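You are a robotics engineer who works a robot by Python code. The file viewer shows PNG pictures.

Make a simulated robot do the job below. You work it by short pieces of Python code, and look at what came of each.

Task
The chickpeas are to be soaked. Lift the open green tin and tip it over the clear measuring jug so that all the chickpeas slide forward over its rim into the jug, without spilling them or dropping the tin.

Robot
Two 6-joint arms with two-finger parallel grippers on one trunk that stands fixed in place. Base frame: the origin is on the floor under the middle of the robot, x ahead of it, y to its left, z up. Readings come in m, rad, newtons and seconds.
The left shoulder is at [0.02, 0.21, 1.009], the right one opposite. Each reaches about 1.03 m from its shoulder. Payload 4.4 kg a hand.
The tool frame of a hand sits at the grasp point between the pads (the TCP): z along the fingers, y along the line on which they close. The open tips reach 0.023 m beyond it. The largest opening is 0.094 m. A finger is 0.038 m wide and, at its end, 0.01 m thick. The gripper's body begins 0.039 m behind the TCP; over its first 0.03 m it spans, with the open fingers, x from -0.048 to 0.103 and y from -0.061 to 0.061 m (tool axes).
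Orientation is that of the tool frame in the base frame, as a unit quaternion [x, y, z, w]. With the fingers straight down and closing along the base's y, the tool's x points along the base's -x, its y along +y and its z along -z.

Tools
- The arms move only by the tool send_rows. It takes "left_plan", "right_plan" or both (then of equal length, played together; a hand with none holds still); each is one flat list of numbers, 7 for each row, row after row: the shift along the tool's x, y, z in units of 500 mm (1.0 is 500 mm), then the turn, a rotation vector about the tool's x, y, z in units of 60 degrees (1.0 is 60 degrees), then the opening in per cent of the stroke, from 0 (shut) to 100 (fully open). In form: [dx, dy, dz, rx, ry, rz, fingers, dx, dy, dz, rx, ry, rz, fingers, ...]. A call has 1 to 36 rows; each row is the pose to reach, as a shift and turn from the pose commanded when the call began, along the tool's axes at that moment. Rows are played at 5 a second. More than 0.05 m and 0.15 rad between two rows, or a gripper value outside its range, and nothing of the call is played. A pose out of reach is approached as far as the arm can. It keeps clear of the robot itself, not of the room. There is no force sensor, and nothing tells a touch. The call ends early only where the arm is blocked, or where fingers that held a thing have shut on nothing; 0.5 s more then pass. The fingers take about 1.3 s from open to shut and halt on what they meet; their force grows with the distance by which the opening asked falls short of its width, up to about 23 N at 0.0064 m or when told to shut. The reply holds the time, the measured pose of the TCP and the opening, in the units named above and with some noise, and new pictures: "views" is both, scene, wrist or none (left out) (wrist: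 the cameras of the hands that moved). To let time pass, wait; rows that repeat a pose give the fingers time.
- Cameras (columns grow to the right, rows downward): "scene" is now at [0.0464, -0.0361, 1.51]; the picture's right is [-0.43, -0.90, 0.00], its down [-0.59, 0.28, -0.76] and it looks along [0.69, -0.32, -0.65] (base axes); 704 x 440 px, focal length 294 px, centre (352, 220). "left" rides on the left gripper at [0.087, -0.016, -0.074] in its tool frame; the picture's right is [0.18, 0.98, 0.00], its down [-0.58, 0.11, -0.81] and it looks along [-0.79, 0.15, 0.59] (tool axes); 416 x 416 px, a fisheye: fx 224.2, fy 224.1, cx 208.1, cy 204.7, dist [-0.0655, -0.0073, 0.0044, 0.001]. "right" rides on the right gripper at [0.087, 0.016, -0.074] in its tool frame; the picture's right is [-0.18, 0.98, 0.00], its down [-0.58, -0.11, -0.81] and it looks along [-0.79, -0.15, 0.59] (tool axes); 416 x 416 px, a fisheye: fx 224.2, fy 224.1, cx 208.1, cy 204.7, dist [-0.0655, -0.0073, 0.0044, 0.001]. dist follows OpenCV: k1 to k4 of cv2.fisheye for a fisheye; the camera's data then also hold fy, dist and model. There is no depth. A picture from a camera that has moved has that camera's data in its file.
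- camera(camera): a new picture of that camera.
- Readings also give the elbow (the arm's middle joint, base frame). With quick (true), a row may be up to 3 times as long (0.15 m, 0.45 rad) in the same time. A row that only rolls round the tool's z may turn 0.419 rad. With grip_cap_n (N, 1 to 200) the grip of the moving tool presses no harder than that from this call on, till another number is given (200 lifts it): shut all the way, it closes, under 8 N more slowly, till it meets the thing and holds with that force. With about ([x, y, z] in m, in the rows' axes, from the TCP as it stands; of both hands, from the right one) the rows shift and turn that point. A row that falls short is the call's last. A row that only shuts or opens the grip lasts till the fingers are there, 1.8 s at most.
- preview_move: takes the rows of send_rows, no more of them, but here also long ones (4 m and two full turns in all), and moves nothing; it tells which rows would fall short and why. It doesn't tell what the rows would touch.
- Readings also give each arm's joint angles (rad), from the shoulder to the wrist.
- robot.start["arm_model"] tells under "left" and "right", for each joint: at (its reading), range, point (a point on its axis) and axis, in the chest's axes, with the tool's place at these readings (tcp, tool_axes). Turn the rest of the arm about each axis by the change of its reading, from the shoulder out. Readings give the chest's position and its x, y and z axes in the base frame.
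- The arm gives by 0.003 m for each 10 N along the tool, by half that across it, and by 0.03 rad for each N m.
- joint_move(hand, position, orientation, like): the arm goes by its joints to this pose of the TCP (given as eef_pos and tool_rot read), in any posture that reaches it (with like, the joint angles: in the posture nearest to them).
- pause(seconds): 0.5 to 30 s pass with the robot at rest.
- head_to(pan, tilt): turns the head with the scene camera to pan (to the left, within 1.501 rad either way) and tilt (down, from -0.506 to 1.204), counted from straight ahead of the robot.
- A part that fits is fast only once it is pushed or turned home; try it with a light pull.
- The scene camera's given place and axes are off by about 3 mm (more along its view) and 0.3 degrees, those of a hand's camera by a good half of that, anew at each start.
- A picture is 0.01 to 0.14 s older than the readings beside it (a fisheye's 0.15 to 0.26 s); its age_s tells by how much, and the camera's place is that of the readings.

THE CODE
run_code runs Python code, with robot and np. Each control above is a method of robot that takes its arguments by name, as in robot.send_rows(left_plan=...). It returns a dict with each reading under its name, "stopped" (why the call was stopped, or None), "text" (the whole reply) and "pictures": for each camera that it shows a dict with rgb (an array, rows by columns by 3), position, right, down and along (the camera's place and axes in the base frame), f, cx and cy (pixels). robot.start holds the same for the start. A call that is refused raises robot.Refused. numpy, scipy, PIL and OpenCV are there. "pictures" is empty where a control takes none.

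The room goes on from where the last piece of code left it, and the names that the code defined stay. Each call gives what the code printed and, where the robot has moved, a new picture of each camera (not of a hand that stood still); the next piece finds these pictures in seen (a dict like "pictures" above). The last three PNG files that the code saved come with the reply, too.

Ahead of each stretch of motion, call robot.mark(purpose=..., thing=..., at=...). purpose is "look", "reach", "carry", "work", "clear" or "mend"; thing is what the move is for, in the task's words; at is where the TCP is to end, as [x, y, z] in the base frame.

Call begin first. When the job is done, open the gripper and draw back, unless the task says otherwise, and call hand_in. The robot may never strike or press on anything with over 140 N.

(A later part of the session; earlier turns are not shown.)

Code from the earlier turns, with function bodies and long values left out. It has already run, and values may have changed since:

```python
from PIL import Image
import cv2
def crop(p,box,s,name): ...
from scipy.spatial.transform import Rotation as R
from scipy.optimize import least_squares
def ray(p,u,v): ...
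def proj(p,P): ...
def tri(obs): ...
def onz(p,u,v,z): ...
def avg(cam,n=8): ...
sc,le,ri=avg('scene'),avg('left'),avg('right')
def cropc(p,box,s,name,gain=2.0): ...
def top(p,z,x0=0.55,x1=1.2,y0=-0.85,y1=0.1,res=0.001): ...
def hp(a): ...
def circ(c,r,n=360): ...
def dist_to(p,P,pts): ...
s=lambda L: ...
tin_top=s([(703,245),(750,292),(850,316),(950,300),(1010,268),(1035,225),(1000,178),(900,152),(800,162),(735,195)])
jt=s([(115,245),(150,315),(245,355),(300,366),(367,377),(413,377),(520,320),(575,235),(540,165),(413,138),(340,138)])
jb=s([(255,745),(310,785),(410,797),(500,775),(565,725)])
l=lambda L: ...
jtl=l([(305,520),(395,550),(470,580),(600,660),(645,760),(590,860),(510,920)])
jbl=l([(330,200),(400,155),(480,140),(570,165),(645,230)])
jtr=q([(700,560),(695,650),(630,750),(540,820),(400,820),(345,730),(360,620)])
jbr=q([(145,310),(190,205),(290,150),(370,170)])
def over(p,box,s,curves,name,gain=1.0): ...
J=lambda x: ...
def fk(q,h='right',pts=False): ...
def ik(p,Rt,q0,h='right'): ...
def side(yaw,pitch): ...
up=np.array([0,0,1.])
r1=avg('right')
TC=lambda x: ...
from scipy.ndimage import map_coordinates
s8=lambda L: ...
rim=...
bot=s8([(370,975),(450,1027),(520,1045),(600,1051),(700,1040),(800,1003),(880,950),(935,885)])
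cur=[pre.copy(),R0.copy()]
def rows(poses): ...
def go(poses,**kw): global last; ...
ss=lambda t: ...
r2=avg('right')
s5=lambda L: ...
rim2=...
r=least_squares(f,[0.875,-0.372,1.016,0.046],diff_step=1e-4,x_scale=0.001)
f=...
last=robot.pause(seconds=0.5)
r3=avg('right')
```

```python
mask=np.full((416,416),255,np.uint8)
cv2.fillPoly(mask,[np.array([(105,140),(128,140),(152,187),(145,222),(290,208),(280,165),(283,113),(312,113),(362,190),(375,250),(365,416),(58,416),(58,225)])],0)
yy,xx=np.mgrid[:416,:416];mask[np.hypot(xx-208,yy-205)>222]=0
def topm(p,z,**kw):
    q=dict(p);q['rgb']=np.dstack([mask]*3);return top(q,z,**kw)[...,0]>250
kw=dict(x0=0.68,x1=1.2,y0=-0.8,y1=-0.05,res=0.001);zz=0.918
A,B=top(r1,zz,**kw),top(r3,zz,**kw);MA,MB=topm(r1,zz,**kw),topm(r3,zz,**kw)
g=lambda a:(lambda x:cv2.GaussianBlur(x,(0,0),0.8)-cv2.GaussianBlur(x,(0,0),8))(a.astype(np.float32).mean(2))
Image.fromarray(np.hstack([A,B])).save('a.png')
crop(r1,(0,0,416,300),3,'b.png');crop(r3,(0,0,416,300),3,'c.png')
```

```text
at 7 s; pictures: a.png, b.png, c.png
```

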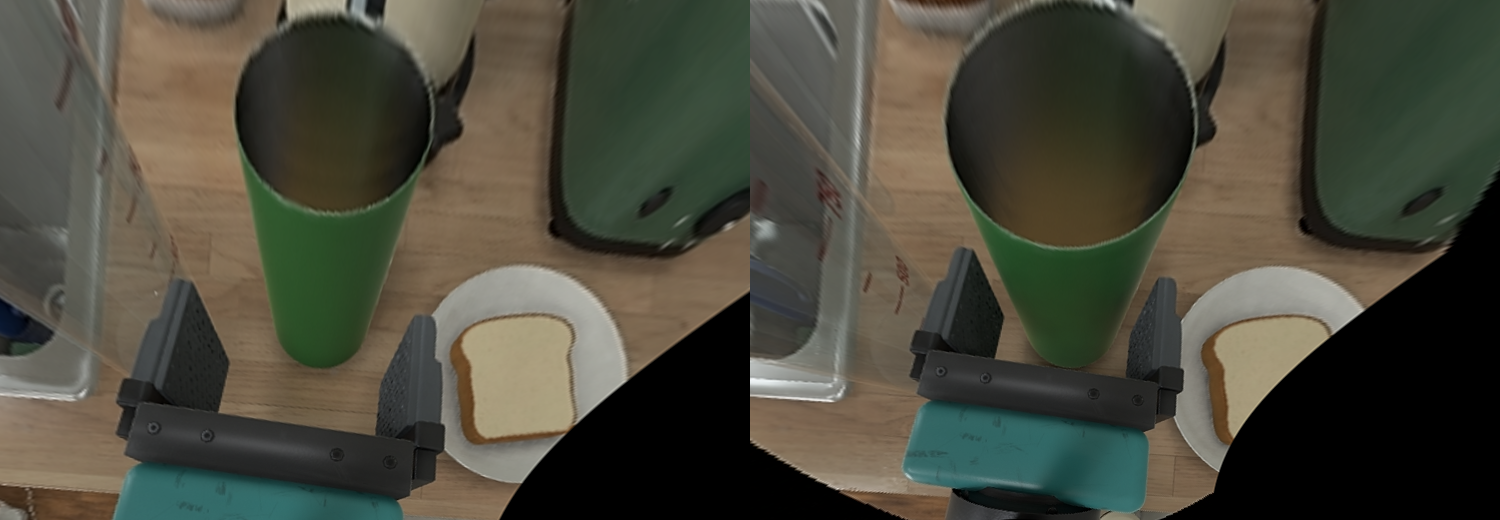

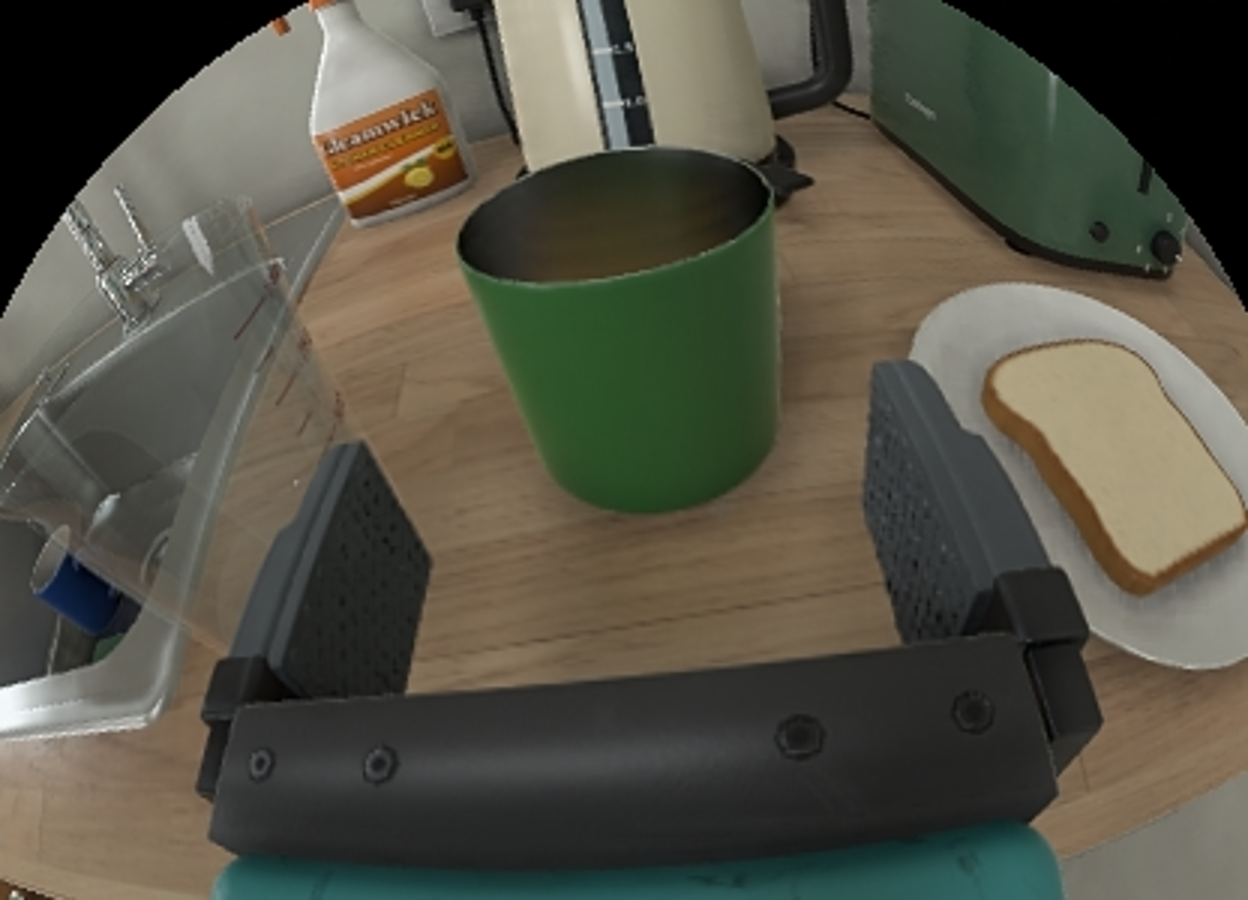

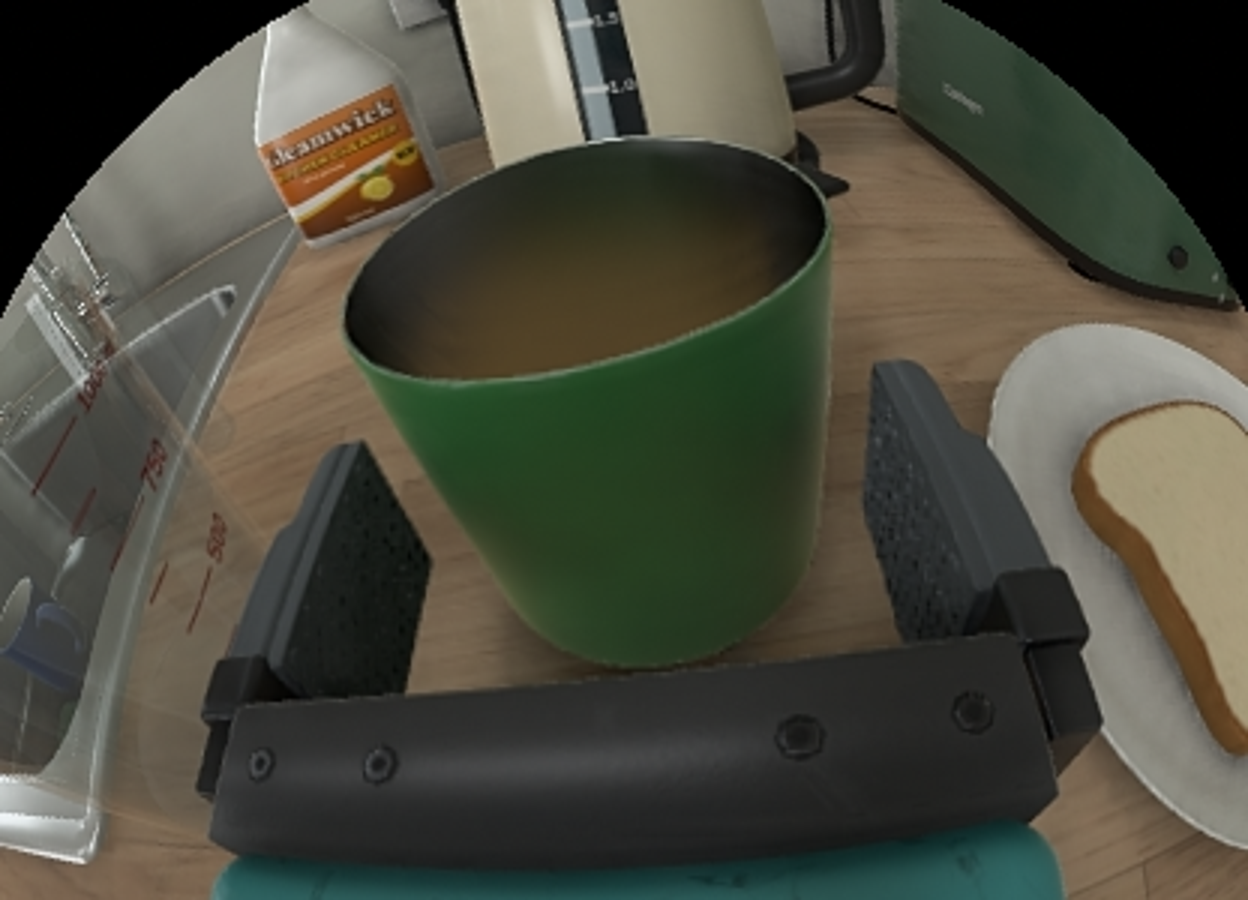

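```python
t3=lambda u,v:(u/3-.5,v/3-.5); c8=lambda u,v:(250+u/8,110+v/8)
feats=[dict(r1=t3(418,177),r3=t3(377,188),sc=c8(283,302)),
 dict(r1=t3(813,181),r3=t3(850,187),sc=c8(817,350)),
 dict(r1=t3(603,104),r3=t3(585,90)),dict(r1=t3(591,52),r3=t3(569,24)),
 dict(r1=t3(1099,231.5),r3=t3(1178,256.5),sc=c8(1155,325)),
 dict(r1=t3(920,107),r3=t3(963,99),sc=c8(942,198)),
 dict(r1=t3(1007,244),r3=t3(1069,266)),
 dict(r1=t3(1138,248),r3=t3(1217,277)),
 dict(r1=t3(437,89),r3=t3(391,84)),dict(r1=t3(312,138),r3=t3(257,149)),
 dict(r1=t3(152,722),r3=t3(94,858),sc=c8(248,815),ri=(324.5+492/12,104.5+62/12),le=(114.5+725/12,134.5+72/12)),
 dict(sc=(265+520/12,140+860/12),le=(114.5+362/12,134.5+30/12),ri=(324.5+237/12,104.5+45/12))]
cams=dict(r1=r1,r3=r3,sc=sc,ri=ri,le=le)
def edge_pts(p,c,rad,w,usemask=True):
    C=circ(c,rad,90);Co=circ(c,rad*1.02,90);uv=proj(p,C);tan=np.gradient(uv,axis=0);n=np.stack([tan[:,1],-tan[:,0]],1);n/=np.linalg.norm(n,axis=1)[:,None]
    n*=np.sign(((proj(p,Co)-uv)*n).sum(1))[:,None]
    o=0 if p.get('model')=='fisheye' else .5
    im=p['rgb'].astype(float)@[.3,.59,.11];out=[];ts=np.arange(-w,w+.01,.1)
    for a,b in zip(uv,n):
        if not(4<a[0]<im.shape[1]-5 and 4<a[1]<im.shape[0]-5):continue
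        if usemask and not mask[int(a[1]),int(a[0])]:continue
        Q=a+ts[:,None]*b-o;pr=map_coordinates(im,[Q[:,1],Q[:,0]],order=3);gd=-np.gradient(pr);i=gd.argmax()
        if 2<i<len(ts)-3 and gd[i]>1.2: out.append(a+ts[i]*b)
    return np.array(out)
pl=dict(r1=np.array([t3(*x) for x in [(915,335),(1000,282),(1150,335),(1230,415),(1200,668),(1110,645)]]),
 r3=np.array([t3(*x) for x in [(990,420),(1030,345),(1100,323),(1230,380),(1230,843),(1130,755)]]),
 ri=np.array([(115,380),(430,110),(750,330),(420,597),(220,185),(650,510)])/10+[209.5,119.5])
r=least_squares(lambda x:sum([dist_to(cams[k],circ(x[:3],x[3],5000),v) for k,v in pl.items()],[]),[.82,-.55,.935,.1],diff_step=1e-4,x_scale=.001);print('plate',r.x)
PL=r.x.copy()
def cfit(p,pts,z):
    Q=np.array([onz(p,u,v,z) for u,v in pts]);return least_squares(lambda x:np.hypot(Q[:,0]-x[0],Q[:,1]-x[1])-x[2],[*Q.mean(0)[:2],.05]).x
pl['sc']=np.array([(392,275),(590,174),(833,300),(630,413),(460,360),(760,215)])/8+[315,140]
plate={}
for k in pl:
    x=cfit(cams[k],pl[k],PL[2]);plate[k]=edge_pts(cams[k],[x[0],x[1],PL[2]],x[2],2,k!='sc');print(k,len(plate[k]),cfit(cams[k],plate[k],PL[2]))
rim3=s5([(120,385),(138,320),(220,215),(370,130),(520,88),(640,79),(800,100),(890,148),(933,220),(913,268),(850,334),(750,387),(590,446),(450,479),(310,491),(200,474),(143,440)])
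tinr=dict(r1=rim,r3=rim3,sc=tin_top)
def camray(p,pts):
    M=np.stack([p['right'],p['down'],p['along']],1);return np.array([M.T@ray(p,u,v) for u,v in pts])
CR={('p',k):camray(cams[k],v) for k,v in plate.items()};CR.update({('t',k):camray(cams[k],v) for k,v in tinr.items()})
def adj(x):
    out={}
    for k,(i,j) in dict(r1=(0,18),r3=(0,24),ri=(0,30),sc=(6,None),le=(12,None)).items():
        p=dict(cams[k]);M=np.stack([p['right'],p['down'],p['along']],1);d=x[i:i+6]+(x[j:j+6] if j else 0)
        p['position']=p['position']+M@d[:3];M=M@R.from_rotvec(d[3:]).as_matrix();p['right'],p['down'],p['along']=M.T;p['M']=M;out[k]=p
    return out
X0=np.array([tri([(cams[k],*v) for k,v in f_.items()])[0] for f_ in feats])
def res(x,sg1):
    C=adj(x);sig=np.r_[[.0017,.0017,.0035],[.003]*3,[.003,.003,.006],[.0052]*3,[.0017,.0017,.0035],[.003]*3,[sg1]*3,[sg1*5]*3,[.0003]*3,[.001]*3,[.0003]*3,[.001]*3]
    o=[x[:36]/sig]
    for (t,k),d in CR.items():
        c=x[36:40] if t=='p' else x[40:44];p=C[k];D=d@p['M'].T;Q=p['position']+D*((c[2]-p['position'][2])/D[:,2])[:,None]
        e=Q-c[:3];rr=np.linalg.norm(e,axis=1);nr=e/rr[:,None];tg=np.cross([0,0,1],nr);nn=np.cross(D,tg);nn/=np.linalg.norm(nn,axis=1)[:,None]
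        o.append((rr-c[3])*np.abs((nn*nr).sum(1))/np.linalg.norm(Q-p['position'],axis=1)*p['f']/(0.6 if t=='p' else 0.4))
    for X,f_ in zip(x[44:].reshape(-1,3),feats):
        for k,v in f_.items(): o.append((proj(C[k],X)[0]-v)/0.5)
    return np.concatenate(o)
for sg1 in (.0003,.001,.003):
    r=least_squares(res,np.r_[np.zeros(36),PL,.88,-.372,1.014,.047,X0.ravel()],args=(sg1,),x_scale=.001)
    cov=np.linalg.inv(r.jac.T@r.jac)
    print(sg1,'rms',np.sqrt(np.mean(r.fun**2)).round(2),'tin',r.x[40:44],np.sqrt(np.diag(cov))[40:44],'plate',r.x[36:40]);print(r.x[:36].reshape(-1,6))
    if sg1==.001: BA=r.x.copy()
```

```text
plate [ 0.8204 -0.5624  0.9251  0.1024]
r1 31 [ 0.8217 -0.561   0.1035]
r3 29 [ 0.8205 -0.5666  0.1054]
ri 76 [ 0.8115 -0.5537  0.1006]
sc 90 [ 0.828  -0.5671  0.1021]
0.0003 rms 0.7 tin [ 0.8826 -0.3703  1.007   0.0482] [0.0022 0.0007 0.0022 0.0004] plate [ 0.8169 -0.5566  0.9269  0.1005]
[[-0.0002  0.0023  0.0039 -0.0047  0.0019 -0.0027]
 [-0.0009  0.0002 -0.0061 -0.0065 -0.0025 -0.0019]
 [ 0.0006  0.0003  0.0011 -0.0008  0.0013  0.0001]
 [-0.0004 -0.0003  0.0004 -0.0013  0.0042 -0.0048]
 [ 0.0004  0.0003 -0.0004 -0.0002 -0.0015  0.0014]
 [-0.      0.     -0.      0.0002 -0.0002  0.0004]]
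0.001 rms 0.59 tin [ 0.8808 -0.3705  1.0078  0.0476] [0.0022 0.0008 0.0023 0.0004] plate [ 0.8165 -0.5566  0.9272  0.1004]
[[ 0.0002  0.0028  0.0034 -0.0036  0.0003 -0.0004]
 [-0.0012  0.     -0.0043 -0.0063 -0.0018 -0.0014]
 [ 0.0003  0.0005  0.0011 -0.0011  0.0007 -0.0002]
 [-0.002  -0.0014  0.0014 -0.0042  0.012  -0.0056]
 [ 0.0002  0.0002 -0.0001 -0.0004 -0.0003 -0.0001]
 [-0.      0.      0.      0.0002 -0.0001  0.0003]]
0.003 rms 0.55 tin [ 0.8797 -0.3704  1.0084  0.0472] [0.0023 0.0008 0.0023 0.0004] plate [ 0.8163 -0.5566  0.9273  0.1004]
[[ 0.0003  0.003   0.0032 -0.0031 -0.0002  0.0003]
 [-0.0014 -0.     -0.0033 -0.0062 -0.0015 -0.0007]
 [ 0.0001  0.0007  0.0012 -0.0014  0.0004 -0.0003]
 [-0.0029 -0.0021  0.0019 -0.0057  0.0158 -0.0043]
 [ 0.      0.0001 -0.     -0.0005  0.     -0.0002]
 [-0.      0.      0.      0.0002 -0.0001  0.0003]]
at 7 s; pictures: none, as the robot has not moved
```

```python
C=adj(BA)
def fix(p,which='right'):
    d={'right':BA[0:6],'scene':BA[6:12],'left':BA[12:18]}[which]
    p=dict(p);M=np.stack([p['right'],p['down'],p['along']],1);p['position']=p['position']+M@d[:3];M=M@R.from_rotvec(d[3:]).as_matrix();p['right'],p['down'],p['along']=M.T;return p
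print('knot',BA[44:].reshape(-1,3)[-1],'sink',BA[44:].reshape(-1,3)[-2],'kettle marks',BA[44:].reshape(-1,3)[1:4])
for z in (.905,.91,.915): print(z,np.mean(dist_to(C['r1'],circ([.8805,-.3705,z],.0476,3000),bot)))
Z0=0.911
jt2=jt[[0,1,2,3,6,7,8,9,10]];jtl2=jtl[1:6]
def f(x):
    T=circ([x[0],x[1],x[4]],x[3],2500);B=circ([x[0],x[1],Z0],x[2],2500)
    return dist_to(C['sc'],T,jt2)+dist_to(C['sc'],B,jb)+dist_to(C['le'],T,jtl2)+dist_to(C['le'],B,jbl)+dist_to(C['ri'],T,jtr)+dist_to(C['ri'],B,jbr)
r=least_squares(f,[0.85,-0.22,0.045,0.055,1.05],diff_step=1e-3);print('jug',r.x,np.round(r.fun,1));JX=r.x.copy()
JC=lambda x:[circ([x[0],x[1],x[4]],x[3],90),circ([x[0],x[1],Z0],x[2],60)]
over(C['r1'],(0,50,150,260),5,JC(JX),'a.png',1.5)
over(C['r3'],(0,50,150,300),4,JC(JX),'b.png',1.5)
TINR=np.array([0.8805,-0.3705,1.008]);JUG=np.array([JX[0],JX[1],JX[4]])
for yaw in(-20,-10,0,10):
  for pitch in (62,70):
    Rg=side(yaw,pitch);fw=np.array([np.cos(np.radians(yaw)),np.sin(np.radians(yaw)),0]);lf=np.cross([0,0,1],fw)
    p=TINR-0.043*lf-0.016*up
    q,e=ik(p,Rg,[0.1,1.0,0,0.8,0,0.9,2.7]);print(yaw,pitch,'grasp',q.round(2),round(e,4))
    q,e=ik(p-0.06*Rg[:,2],Rg,q);print('      pre',q.round(2),round(e,4))
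    lip=Rg.T@(TINR+0.0475*lf-p)
    for th in (60,100,130):
        Rt=R.from_rotvec(-fw*np.radians(th)).as_matrix()@Rg
        pp=JUG+[0,0,0.03]-0.022*lf-Rt@lip
        q,e=ik(pp,Rt,q);print('     ',th,q.round(2),round(e,4),fk(q,pts=True)[2][[3,5]].round(2).tolist())
```

```text
knot [ 0.7725 -0.2194  0.906 ] sink [ 0.7989 -0.1361  0.9126] kettle marks [[ 0.9909 -0.4792  0.9496]
 [ 1.0454 -0.3892  0.9937]
 [ 1.0396 -0.3896  1.0294]]
0.905 2.4820676173768774
0.91 0.3312950289278329
0.915 2.0130882047641703
jug [ 0.8565 -0.2165  0.0501  0.0596  1.0526] [0.6 0.4 0.2 0.2 0.4 0.6 0.2 0.4 0.3 0.1 0.6 0.6 0.4 0.2 0.7 0.2 0.2 0.3 0.3 0.6 0.1 0.5 0.3 0.3 0.7 0.1 0.2 0.9 0.1 0.5 0.6 0.  0.3 0.  0.9]
-20 62 grasp [ 0.08  0.93  0.    1.02 -0.65  0.76  3.71] 0.0
      pre [ 0.04  0.81  0.    1.12 -0.66  0.79  3.74] 0.0
      60 [-0.19  0.96  0.    1.03 -1.46  1.54  3.76] 0.0 [[0.42, -0.22, 1.26], [0.8, -0.14, 1.23]]
      100 [-0.19  1.16  0.    0.86 -2.02  1.8   3.4 ] 0.0 [[0.46, -0.18, 1.18], [0.82, -0.06, 1.15]]
      130 [-0.13  1.26  0.    0.81 -2.5   1.85  3.1 ] 0.0 [[0.47, -0.19, 1.13], [0.83, -0.05, 1.06]]
-20 70 grasp [ 0.07  1.01  0.    0.79 -0.5   1.01  3.56] 0.0
      pre [ 0.04  0.91  0.    0.86 -0.51  1.05  3.58] 0.0
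      60 [-0.2   1.06  0.    0.81 -1.39  1.67  3.64] 0.0 [[0.44, -0.2, 1.22], [0.82, -0.14, 1.24]]
      100 [-0.18  1.32  0.    0.51 -2.04  1.85  3.23] 0.0 [[0.48, -0.16, 1.11], [0.85, -0.06, 1.15]]
      130 [-0.12  1.42  0.    0.47 -2.54  1.83  2.99] 0.0 [[0.48, -0.17, 1.06], [0.85, -0.05, 1.06]]
-10 62 grasp [ 0.09  0.95  0.    0.94 -0.51  0.77  3.42] 0.0
      pre [ 0.06  0.83  0.    1.05 -0.52  0.79  3.45] 0.0
      60 [-0.18  0.91  0.    1.12 -1.53  1.37  3.73] 0.0 [[0.41, -0.23, 1.27], [0.78, -0.15, 1.23]]
      100 [-0.18  1.06  0.    1.07 -2.07  1.68  3.51] 0.0 [[0.44, -0.2, 1.22], [0.8, -0.07, 1.15]]
      130 [-0.13  1.16  0.    1.03 -2.54  1.81  3.26] 0.0 [[0.46, -0.21, 1.17], [0.8, -0.06, 1.06]]
-10 70 grasp [ 0.08  1.04  0.    0.7  -0.42  1.04  3.32] 0.0
      pre [ 0.05  0.94  0.    0.78 -0.42  1.07  3.34] 0.0
      60 [-0.19  1.    0.    0.94 -1.44  1.51  3.62] 0.0 [[0.43, -0.21, 1.24], [0.81, -0.14, 1.24]]
      100 [-0.18  1.15  0.    0.89 -2.04  1.78  3.43] 0.0 [[0.46, -0.19, 1.18], [0.82, -0.07, 1.15]]
      130 [-0.12  1.25  0.    0.85 -2.54  1.87  3.21] 0.0 [[0.47, -0.19, 1.13], [0.82, -0.06, 1.06]]
0 62 grasp [ 0.1   0.99  0.    0.82 -0.35  0.83  3.13] 0.0
      pre [ 0.08  0.86  0.    0.95 -0.37  0.83  3.15] 0.0
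      60 [-0.16  0.87  0.    1.19 -1.59  1.2   3.69] 0.0 [[0.4, -0.25, 1.28], [0.77, -0.16, 1.23]]
      100 [-0.17  0.98  0.    1.21 -2.16  1.56  3.6 ] 0.0 [[0.43, -0.22, 1.24], [0.77, -0.08, 1.15]]
      130 [-0.11  1.08  0.    1.18 -2.62  1.74  3.39] 0.0 [[0.45, -0.23, 1.2], [0.77, -0.07, 1.06]]
0 70 grasp [ 0.09  1.1   0.    0.55 -0.33  1.12  3.08] 0.0
      pre [ 0.07  0.98  0.    0.66 -0.33  1.13  3.1 ] 0.0
      60 [-0.17  0.95  0.    1.04 -1.49  1.34  3.59] 0.0 [[0.42, -0.23, 1.26], [0.8, -0.15, 1.24]]
      100 [-0.18  1.06  0.    1.08 -2.1   1.66  3.54] 0.0 [[0.44, -0.21, 1.22], [0.8, -0.07, 1.15]]
      130 [-0.12  1.15  0.    1.05 -2.59  1.83  3.37] 0.0 [[0.46, -0.21, 1.17], [0.8, -0.07, 1.06]]
10 62 grasp [ 0.11  1.04  0.    0.67 -0.22  0.93  2.86] 0.0
      pre [ 0.1   0.91  0.    0.81 -0.23  0.92  2.88] 0.0
      60 [-0.13  0.84  0.    1.24 -1.66  1.03  3.66] 0.0 [[0.39, -0.26, 1.29], [0.77, -0.18, 1.23]]
      100 [-0.14  0.92  0.    1.32 -2.27  1.43  3.68] 0.0 [[0.41, -0.24, 1.26], [0.75, -0.1, 1.15]]
      130 [-0.09  1.02  0.    1.3  -2.72  1.67  3.52] 0.0 [[0.44, -0.25, 1.22], [0.75, -0.09, 1.06]]
10 70 grasp [ 0.1   1.23  0.    0.24 -0.24  1.29  2.83] 0.0021
      pre [ 0.08  1.24  0.    0.05 -0.24  1.47  2.8 ] 0.0
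      60 [-0.18  1.56  0.   -0.35 -1.27  1.34  2.72] 0.0 [[0.48, -0.12, 1.0], [0.79, -0.17, 1.24]]
      100 [-0.18  1.77  0.   -0.51 -1.93  1.07  2.76] 0.0 [[0.46, -0.09, 0.91], [0.77, -0.09, 1.15]]
      130 [-0.11  1.89  0.   -0.62 -2.52  0.89  2.98] 0.0 [[0.45, -0.1, 0.85], [0.77, -0.08, 1.06]]
at 7 s; pictures: a.png, b.png
```

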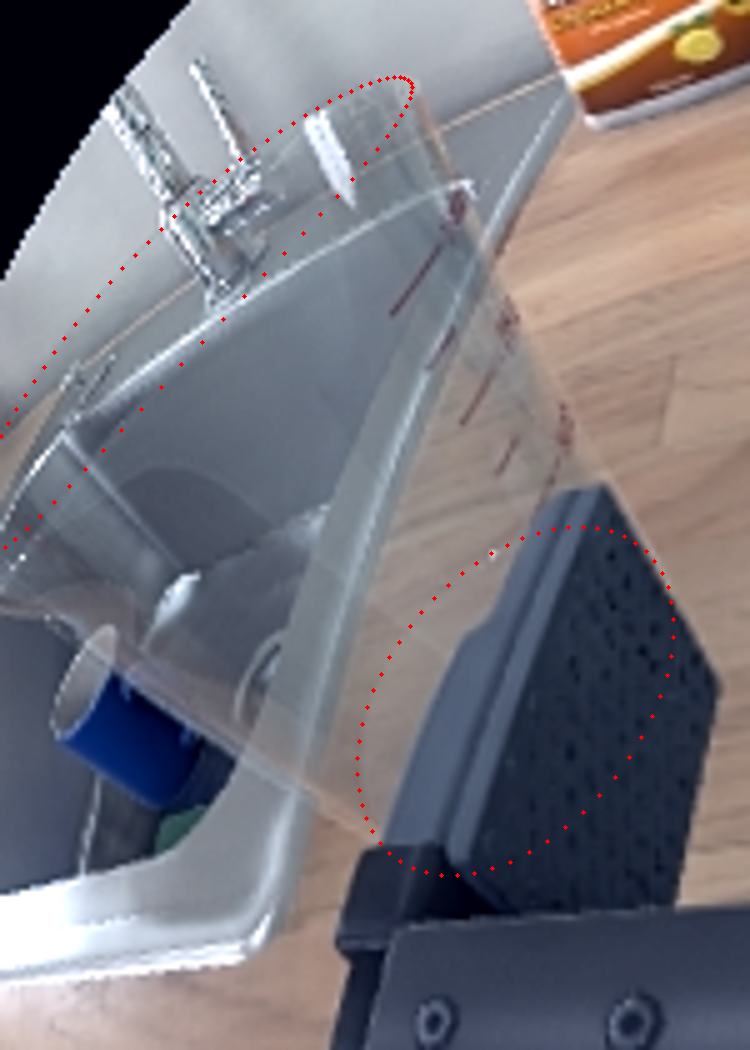

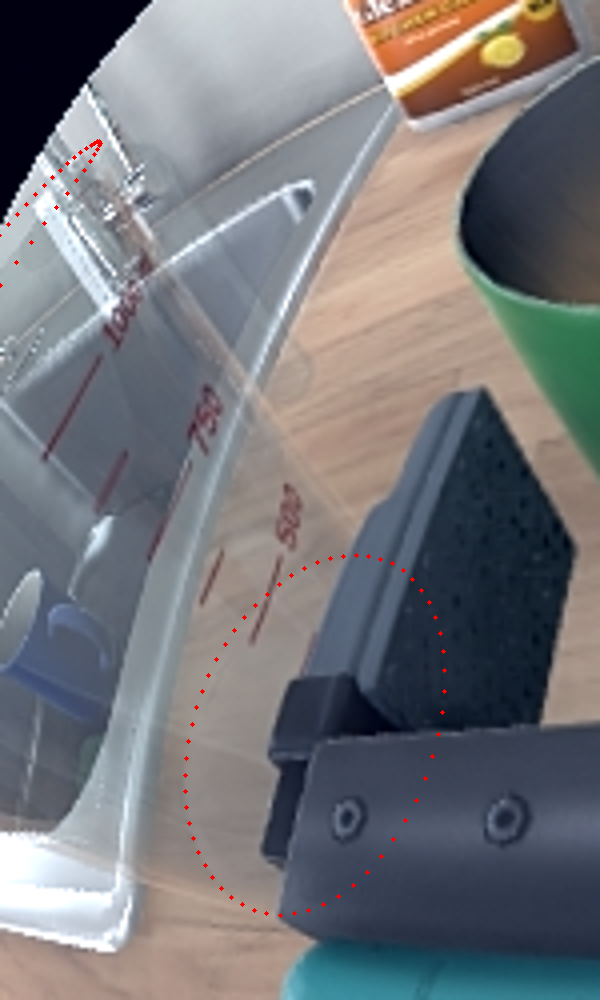

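```python
FL=R.from_rotvec([0,0,np.pi]).as_matrix()
def dirs(yaw):
    f=np.array([np.cos(np.radians(yaw)),np.sin(np.radians(yaw)),0]);return f,np.cross([0,0,1],f)
GY,GP=-10,67
Rg=side(GY,GP)@FL;fw,lf=dirs(GY)
pg=TINR-0.043*lf-0.015*up
ppre=pg-0.075*Rg[:,2]
qpre,e=ik(ppre,Rg,[0.06,0.85,0,1.0,-0.5,0.9,0.3]);print(pg,ppre,qpre,e)
def box(x,y,z,n=7): return np.stack(np.meshgrid(np.linspace(*x,n),np.linspace(*y,n),np.linspace(*z,n)),-1).reshape(-1,3)
def hand(g):
    w=g/100*.047
    return np.vstack([box((-.019,.019),(w,w+.014),(-.039,.023)),box((-.019,.019),(-w-.014,-w),(-.039,.023)),box((-.025,.025),(-.062,.062),(-.06,-.039)),box((-.048,.048),(-.065,.065),(-.11,-.058)),box((.05,.115),(-.005,.04),(-.105,-.055)),box((-.05,.05),(-.05,.05),(-.23,-.11))])
def cyl_d(P,c,r):
    dr=np.hypot(P[:,0]-c[0],P[:,1]-c[1])-r;dz=P[:,2]-c[2]
    return np.where((dr<0)&(dz<0),np.maximum(dr,dz),np.hypot(np.maximum(dr,0),np.maximum(dz,0))).min()
def clear(p,Rt,g):
    H=hand(g)@Rt.T+p;return dict(tin=round(cyl_d(H,TINR,.048),3),jug=round(cyl_d(H,JUG,.07),3),kettle=round(cyl_d(H,[1.11,-.41,1.17],.085),3),top=round(H[:,2].min()-Z0,3))
mid=np.array([0.80,-0.38,1.07]);L1=[];q=np.array(last['right_joint angles'])
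for t in np.linspace(0,1,8)[1:]:
    p=cur[0].copy();p[0]+=(mid[0]-p[0])*ss(min(1,t*2));p[1]+=(mid[1]-p[1])*ss(t)**2;p[2]+=(mid[2]-p[2])*ss(t)
    Rt=side(-8+2*ss(t),8+14*ss(t));g=100-58*np.clip((t-0.3)/0.7,0,1);L1.append((p,Rt,g))
    q,e=ik(p,Rt,q);print(p,round(g),q.round(2),clear(p,Rt,g))
for t in np.linspace(0,1,11):
    a,b=fk(q+(qpre-q)*t);print(round(t,1),a,clear(a,b,42))
print(robot.preview_move(right_plan=rows(L1))['text'])
```

```text
[ 0.873  -0.4128  0.993 ] [ 0.8442 -0.4078  1.062 ] [ 0.0486  0.8665  0.      0.9075 -0.4514  0.9712  0.2373] 1.8412921716627821e-10
[ 0.8204 -0.3652  0.9793] 100 [ 0.09  0.8   0.    1.61  0.14 -0.74  2.7 ] {'tin': np.float64(0.008), 'jug': np.float64(0.021), 'kettle': np.float64(0.186), 'top': np.float64(0.03)}
[ 0.81   -0.3657  0.993 ] 100 [ 0.08  0.76  0.    1.63  0.17 -0.69  2.67] {'tin': np.float64(0.013), 'jug': np.float64(0.023), 'kettle': np.float64(0.195), 'top': np.float64(0.046)}
[ 0.8014 -0.3675  1.0118] 89 [ 0.07  0.71  0.    1.64  0.22 -0.61  2.63] {'tin': np.float64(0.018), 'jug': np.float64(0.031), 'kettle': np.float64(0.202), 'top': np.float64(0.068)}
[ 0.8    -0.3706  1.0322] 78 [ 0.06  0.67  0.    1.61  0.31 -0.49  2.54] {'tin': np.float64(0.02), 'jug': np.float64(0.04), 'kettle': np.float64(0.202), 'top': np.float64(0.092)}
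[ 0.8    -0.3747  1.051 ] 66 [ 0.06  0.64  0.    1.55  0.43 -0.37  2.42] {'tin': np.float64(0.025), 'jug': np.float64(0.049), 'kettle': np.float64(0.201), 'top': np.float64(0.114)}
[ 0.8    -0.3784  1.0647] 54 [ 0.07  0.62  0.    1.5   0.59 -0.28  2.25] {'tin': np.float64(0.035), 'jug': np.float64(0.059), 'kettle': np.float64(0.199), 'top': np.float64(0.128)}
[ 0.8  -0.38  1.07] 42 [ 0.07  0.61  0.    1.48  0.68 -0.24  2.16] {'tin': np.float64(0.04), 'jug': np.float64(0.066), 'kettle': np.float64(0.199), 'top': np.float64(0.133)}
0.0 [ 0.8  -0.38  1.07] {'tin': np.float64(0.04), 'jug': np.float64(0.066), 'kettle': np.float64(0.199), 'top': np.float64(0.133)}
0.1 [ 0.8169 -0.3688  1.0723] {'tin': np.float64(0.033), 'jug': np.float64(0.05), 'kettle': np.float64(0.176), 'top': np.float64(0.126)}
0.2 [ 0.8301 -0.3596  1.0726] {'tin': np.float64(0.026), 'jug': np.float64(0.034), 'kettle': np.float64(0.16), 'top': np.float64(0.12)}
0.3 [ 0.8398 -0.3532  1.071 ] {'tin': np.float64(0.019), 'jug': np.float64(0.028), 'kettle': np.float64(0.152), 'top': np.float64(0.116)}
0.4 [ 0.8466 -0.3502  1.0681] {'tin': np.float64(0.015), 'jug': np.float64(0.03), 'kettle': np.float64(0.144), 'top': np.float64(0.112)}
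0.5 [ 0.8508 -0.351   1.0644] {'tin': np.float64(0.013), 'jug': np.float64(0.04), 'kettle': np.float64(0.137), 'top': np.float64(0.11)}
0.6 [ 0.8529 -0.3557  1.0608] {'tin': np.float64(0.012), 'jug': np.float64(0.043), 'kettle': np.float64(0.134), 'top': np.float64(0.109)}
0.7 [ 0.8532 -0.3642  1.0579] {'tin': np.float64(0.008), 'jug': np.float64(0.042), 'kettle': np.float64(0.134), 'top': np.float64(0.105)}
0.8 [ 0.8517 -0.3762  1.0567] {'tin': np.float64(0.009), 'jug': np.float64(0.05), 'kettle': np.float64(0.137), 'top': np.float64(0.106)}
0.9 [ 0.8487 -0.3909  1.0579] {'tin': np.float64(0.018), 'jug': np.float64(0.06), 'kettle': np.float64(0.143), 'top': np.float64(0.112)}
1.0 [ 0.8442 -0.4078  1.062 ] {'tin': np.float64(0.025), 'jug': np.float64(0.069), 'kettle': np.float64(0.151), 'top': np.float64(0.122)}
every row is in reach
at 7 s; pictures: scene
```

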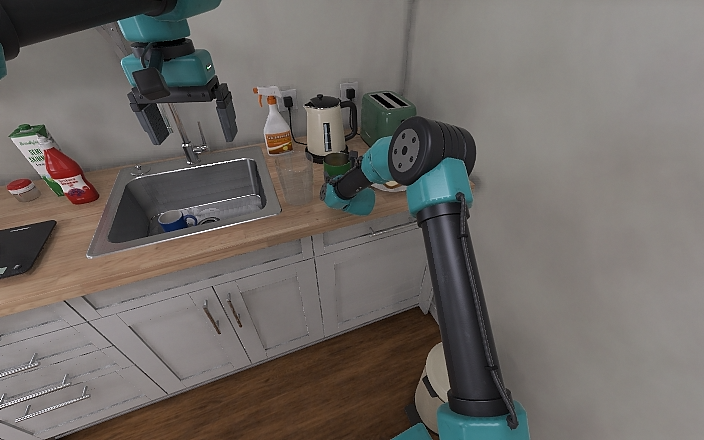

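```python
ppre=pg-0.085*Rg[:,2]
qpre,e=ik(ppre,Rg,qpre);print(ppre,qpre,e)
mid=np.array([0.795,-0.395,1.085]);L1=[];q=np.array(last['right_joint angles'])
for t in np.linspace(0,1,8)[1:]:
    p=cur[0].copy();p[0]+=(mid[0]-p[0])*ss(min(1,t*2));p[1]+=(mid[1]-p[1])*ss(t)**2;p[2]+=(mid[2]-p[2])*ss(t)
    Rt=side(-8+9*ss(t)**2,8+12*ss(t));g=100-58*np.clip((t-0.3)/0.7,0,1);L1.append((p,Rt,g))
    q,e=ik(p,Rt,q);print(p,round(g),q.round(2),list(map(float,clear(p,Rt,g).values())))
m=1
for t in np.linspace(0,1,11):
    a,b=fk(q+(qpre-q)*t);c=list(map(float,clear(a,b,42).values()));m=min(m,*c);print(round(t,1),a,c)
if m>0.02:
    robot.mark(purpose='reach',thing='open green tin',at=ppre.tolist())
    go(L1)
    if last['stopped'] is None:
        last=robot.joint_move(hand='right',position=ppre.tolist(),orientation=R.from_matrix(Rg).as_quat().tolist(),like=qpre.tolist())
        cur[:]=[ppre.copy(),Rg.copy()];print(last['text'])
```

```text
[ 0.8403 -0.4071  1.0712] [ 0.0438  0.8507  0.      0.917  -0.4515  0.9789  0.239 ] 3.325585078859121e-08
[ 0.8194 -0.3653  0.9801] 100 [ 0.09  0.8   0.    1.61  0.14 -0.75  2.7 ] [0.008, 0.022, 0.187, 0.03]
[ 0.807  -0.3663  0.996 ] 100 [ 0.08  0.75  0.    1.64  0.17 -0.7   2.68] [0.015, 0.024, 0.199, 0.048]
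[ 0.7967 -0.3698  1.0177] 89 [ 0.07  0.69  0.    1.66  0.19 -0.62  2.65] [0.022, 0.034, 0.207, 0.073]
[ 0.795  -0.3761  1.0413] 78 [ 0.08  0.65  0.    1.64  0.19 -0.5   2.64] [0.025, 0.046, 0.206, 0.099]
[ 0.795  -0.3843  1.063 ] 66 [ 0.08  0.61  0.    1.61  0.16 -0.38  2.65] [0.037, 0.06, 0.204, 0.124]
[ 0.795  -0.3918  1.0789] 54 [ 0.09  0.59  0.    1.59  0.09 -0.29  2.69] [0.05, 0.073, 0.202, 0.142]
[ 0.795 -0.395  1.085] 42 [ 0.1   0.58  0.    1.59  0.04 -0.26  2.73] [0.056, 0.082, 0.202, 0.148]
0.0 [ 0.795 -0.395  1.085] [0.056, 0.082, 0.202, 0.148]
0.1 [ 0.8089 -0.3884  1.0813] [0.042, 0.071, 0.182, 0.135]
0.2 [ 0.8205 -0.3835  1.0776] [0.03, 0.06, 0.167, 0.126]
0.3 [ 0.8298 -0.3806  1.0741] [0.022, 0.058, 0.156, 0.119]
0.4 [ 0.837  -0.3795  1.0709] [0.018, 0.063, 0.15, 0.115]
0.5 [ 0.8422 -0.3803  1.0683] [0.018, 0.063, 0.142, 0.115]
0.6 [ 0.8455 -0.383   1.0665] [0.017, 0.051, 0.137, 0.114]
0.7 [ 0.8469 -0.3872  1.0657] [0.017, 0.05, 0.135, 0.113]
0.8 [ 0.8465 -0.3929  1.0662] [0.023, 0.057, 0.138, 0.116]
0.9 [ 0.8443 -0.3996  1.068 ] [0.031, 0.07, 0.145, 0.122]
1.0 [ 0.8403 -0.4071  1.0712] [0.035, 0.075, 0.155, 0.132]
at 7 s; pictures: none, as the robot has not moved
```

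```python
mid=np.array([0.795,-0.395,1.097]);L1=[];q=np.array(last['right_joint angles'])
for t in np.linspace(0,1,8)[1:]:
    p=cur[0].copy();p[0]+=(mid[0]-p[0])*ss(min(1,t*2));p[1]+=(mid[1]-p[1])*ss(t)**2;p[2]+=(mid[2]-p[2])*ss(t)
    Rt=side(-8+9*ss(t)**2,8+12*ss(t));g=100-58*np.clip((t-0.3)/0.7,0,1);L1.append((p,Rt,g));q,e=ik(p,Rt,q)
m=min(min(clear(*fk(q+(qpre-q)*t),42).values()) for t in np.linspace(0,1,21));print(q,m)
if m>=0.02:
    robot.mark(purpose='reach',thing='open green tin',at=ppre.tolist())
    go(L1)
    if last['stopped'] is None:
        last=robot.joint_move(hand='right',position=ppre.tolist(),orientation=R.from_matrix(Rg).as_quat().tolist(),like=qpre.tolist())
        cur[:]=[ppre.copy(),Rg.copy()];print(last['text'])
```

```text
[ 0.0898  0.5668  0.      1.5688  0.0751 -0.2323  2.7034] 0.021
stopped None t 8.7 pos [0.7953, -0.3969, 1.0963] cmd [ 0.795 -0.395  1.097] grip 0.0395 q [0.091, 0.567, 0.0, 1.567, 0.091, -0.234, 2.688]
clock: 12.8
left_eef_pos: [0.5303, -0.001, 1.3309]
left_tool_rot: [0.175, 0.985, -0.002, 0.0]
left_grip_width: 0.0937
left_joint angles: [-0.735, 0.476, 0.0, 1.251, -0.257, 1.649, 0.393]
left_elbow: [0.2045, 0.1886, 1.4387]
right_eef_pos: [0.8414, -0.4064, 1.0719]
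right_tool_rot: [0.087, 0.976, -0.017, 0.198]
right_grip_width: 0.0395
right_joint angles: [0.044, 0.852, 0.0, 0.915, -0.449, 0.983, 0.239]
right_elbow: [0.3998, -0.3203, 1.2621]
chest position: [-0.0002, -0.0003, 1.0084]
chest axes: [[1.0, 0.0, 0.0], [0.0, 1.0, 0.0], [0.0, 0.0, 1.0]]
head pan, tilt: [-0.442, 0.709]
at 13 s; pictures: scene, right
```

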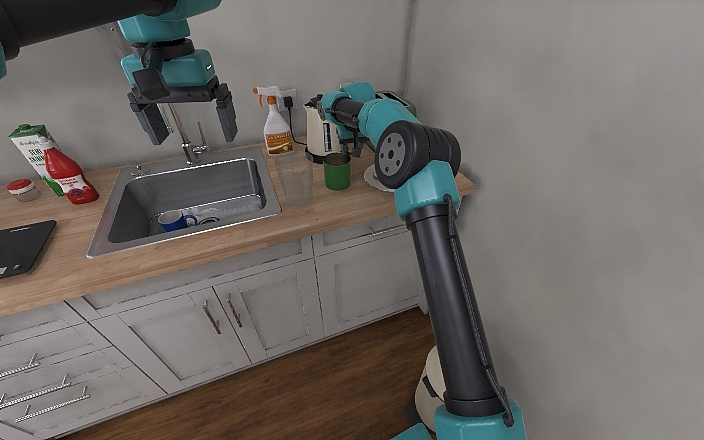

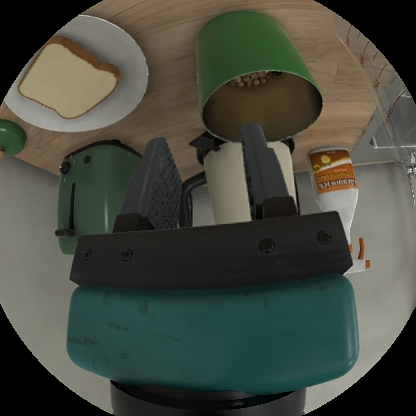

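```python
r4=fix(avg('right'))
over(r4,(180,0,340,160),7,[circ(TINR,.0476,60),circ([*TINR[:2],Z0],.0476,60)],'a.png')
over(r4,(300,0,416,200),5,JC(JX),'b.png')
crop(seen['scene'],(270,70,410,215),7,'c.png')
```

```text
at 13 s; pictures: a.png, b.png, c.png
```

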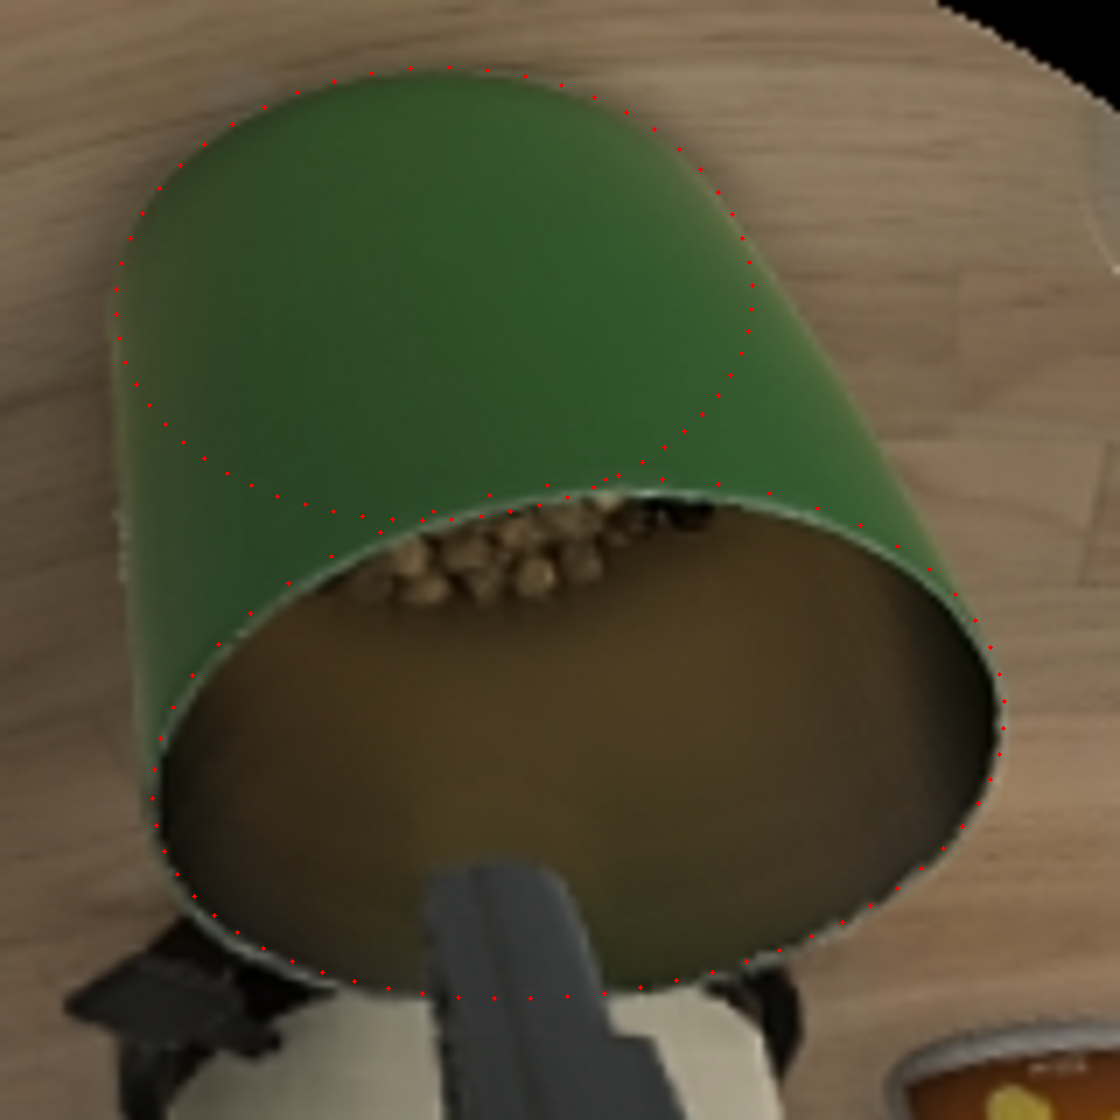

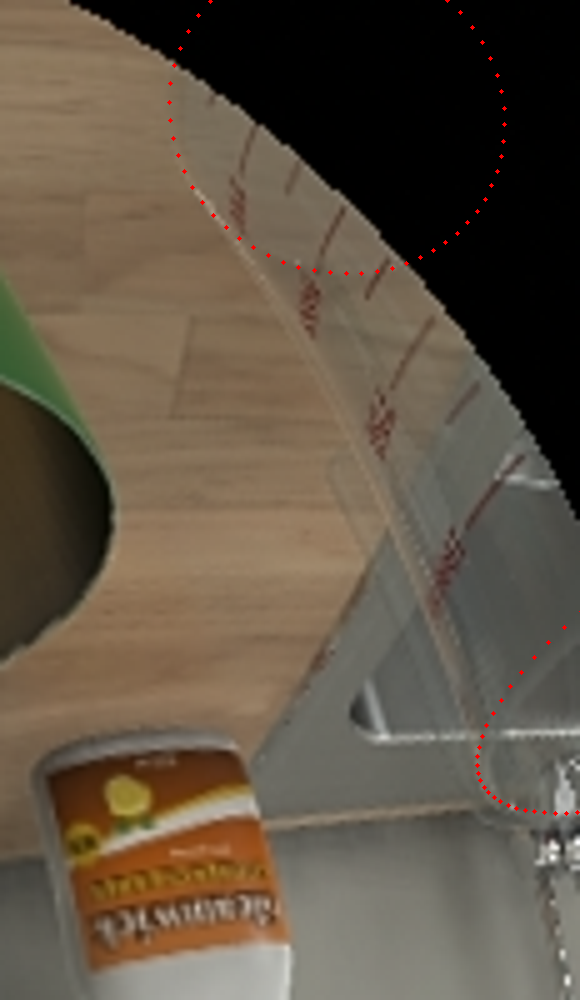

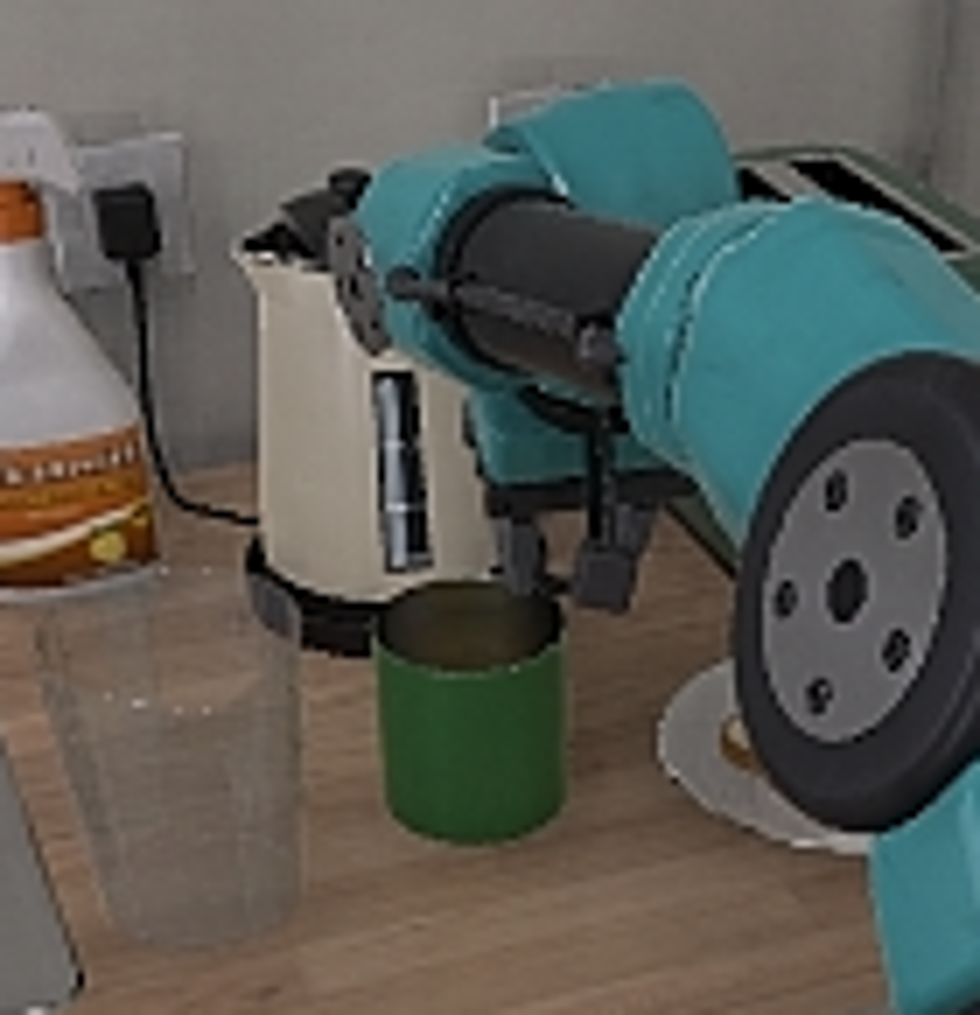

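```python
pg2=pg+[0.0005,0,0]
P=[(ppre+(pg2-ppre)*ss(t),Rg,42-12*ss(t)) for t in np.linspace(0,1,8)[1:]]+[(pg2,Rg,0)]
robot.mark(purpose='reach',thing='open green tin',at=pg2.tolist())
go(P);print(last['text'])
r5=fix(avg('right'))
over(r5,(140,0,416,260),4,[circ(TINR,.0476,60),circ([*TINR[:2],Z0],.0476,60)],'a.png')
```

```text
stopped None t 15.3 pos [0.8742, -0.4134, 0.993] cmd [ 0.8735 -0.4128  0.993 ] grip 0.0109 q [0.082, 1.004, 0.0, 0.791, -0.445, 0.939, 0.213]
clock: 15.3
left_eef_pos: [0.5303, -0.0009, 1.3309]
left_tool_rot: [0.175, 0.985, -0.002, 0.0]
left_grip_width: 0.0937
left_joint angles: [-0.735, 0.476, 0.0, 1.251, -0.257, 1.649, 0.393]
left_elbow: [0.2045, 0.1886, 1.4387]
right_eef_pos: [0.8742, -0.4134, 0.993]
right_tool_rot: [0.087, 0.976, -0.018, 0.199]
right_grip_width: 0.0109
right_joint angles: [0.082, 1.004, 0.0, 0.791, -0.445, 0.939, 0.213]
right_elbow: [0.4357, -0.3148, 1.2015]
right joints allow a turn about the tool's z of: [2.793, -3.142]
chest position: [-0.0002, -0.0003, 1.0084]
chest axes: [[1.0, 0.0, 0.0], [0.0, 1.0, 0.0], [0.0, 0.0, 1.0]]
head pan, tilt: [-0.442, 0.709]
at 15 s; pictures: scene, right, a.png
```

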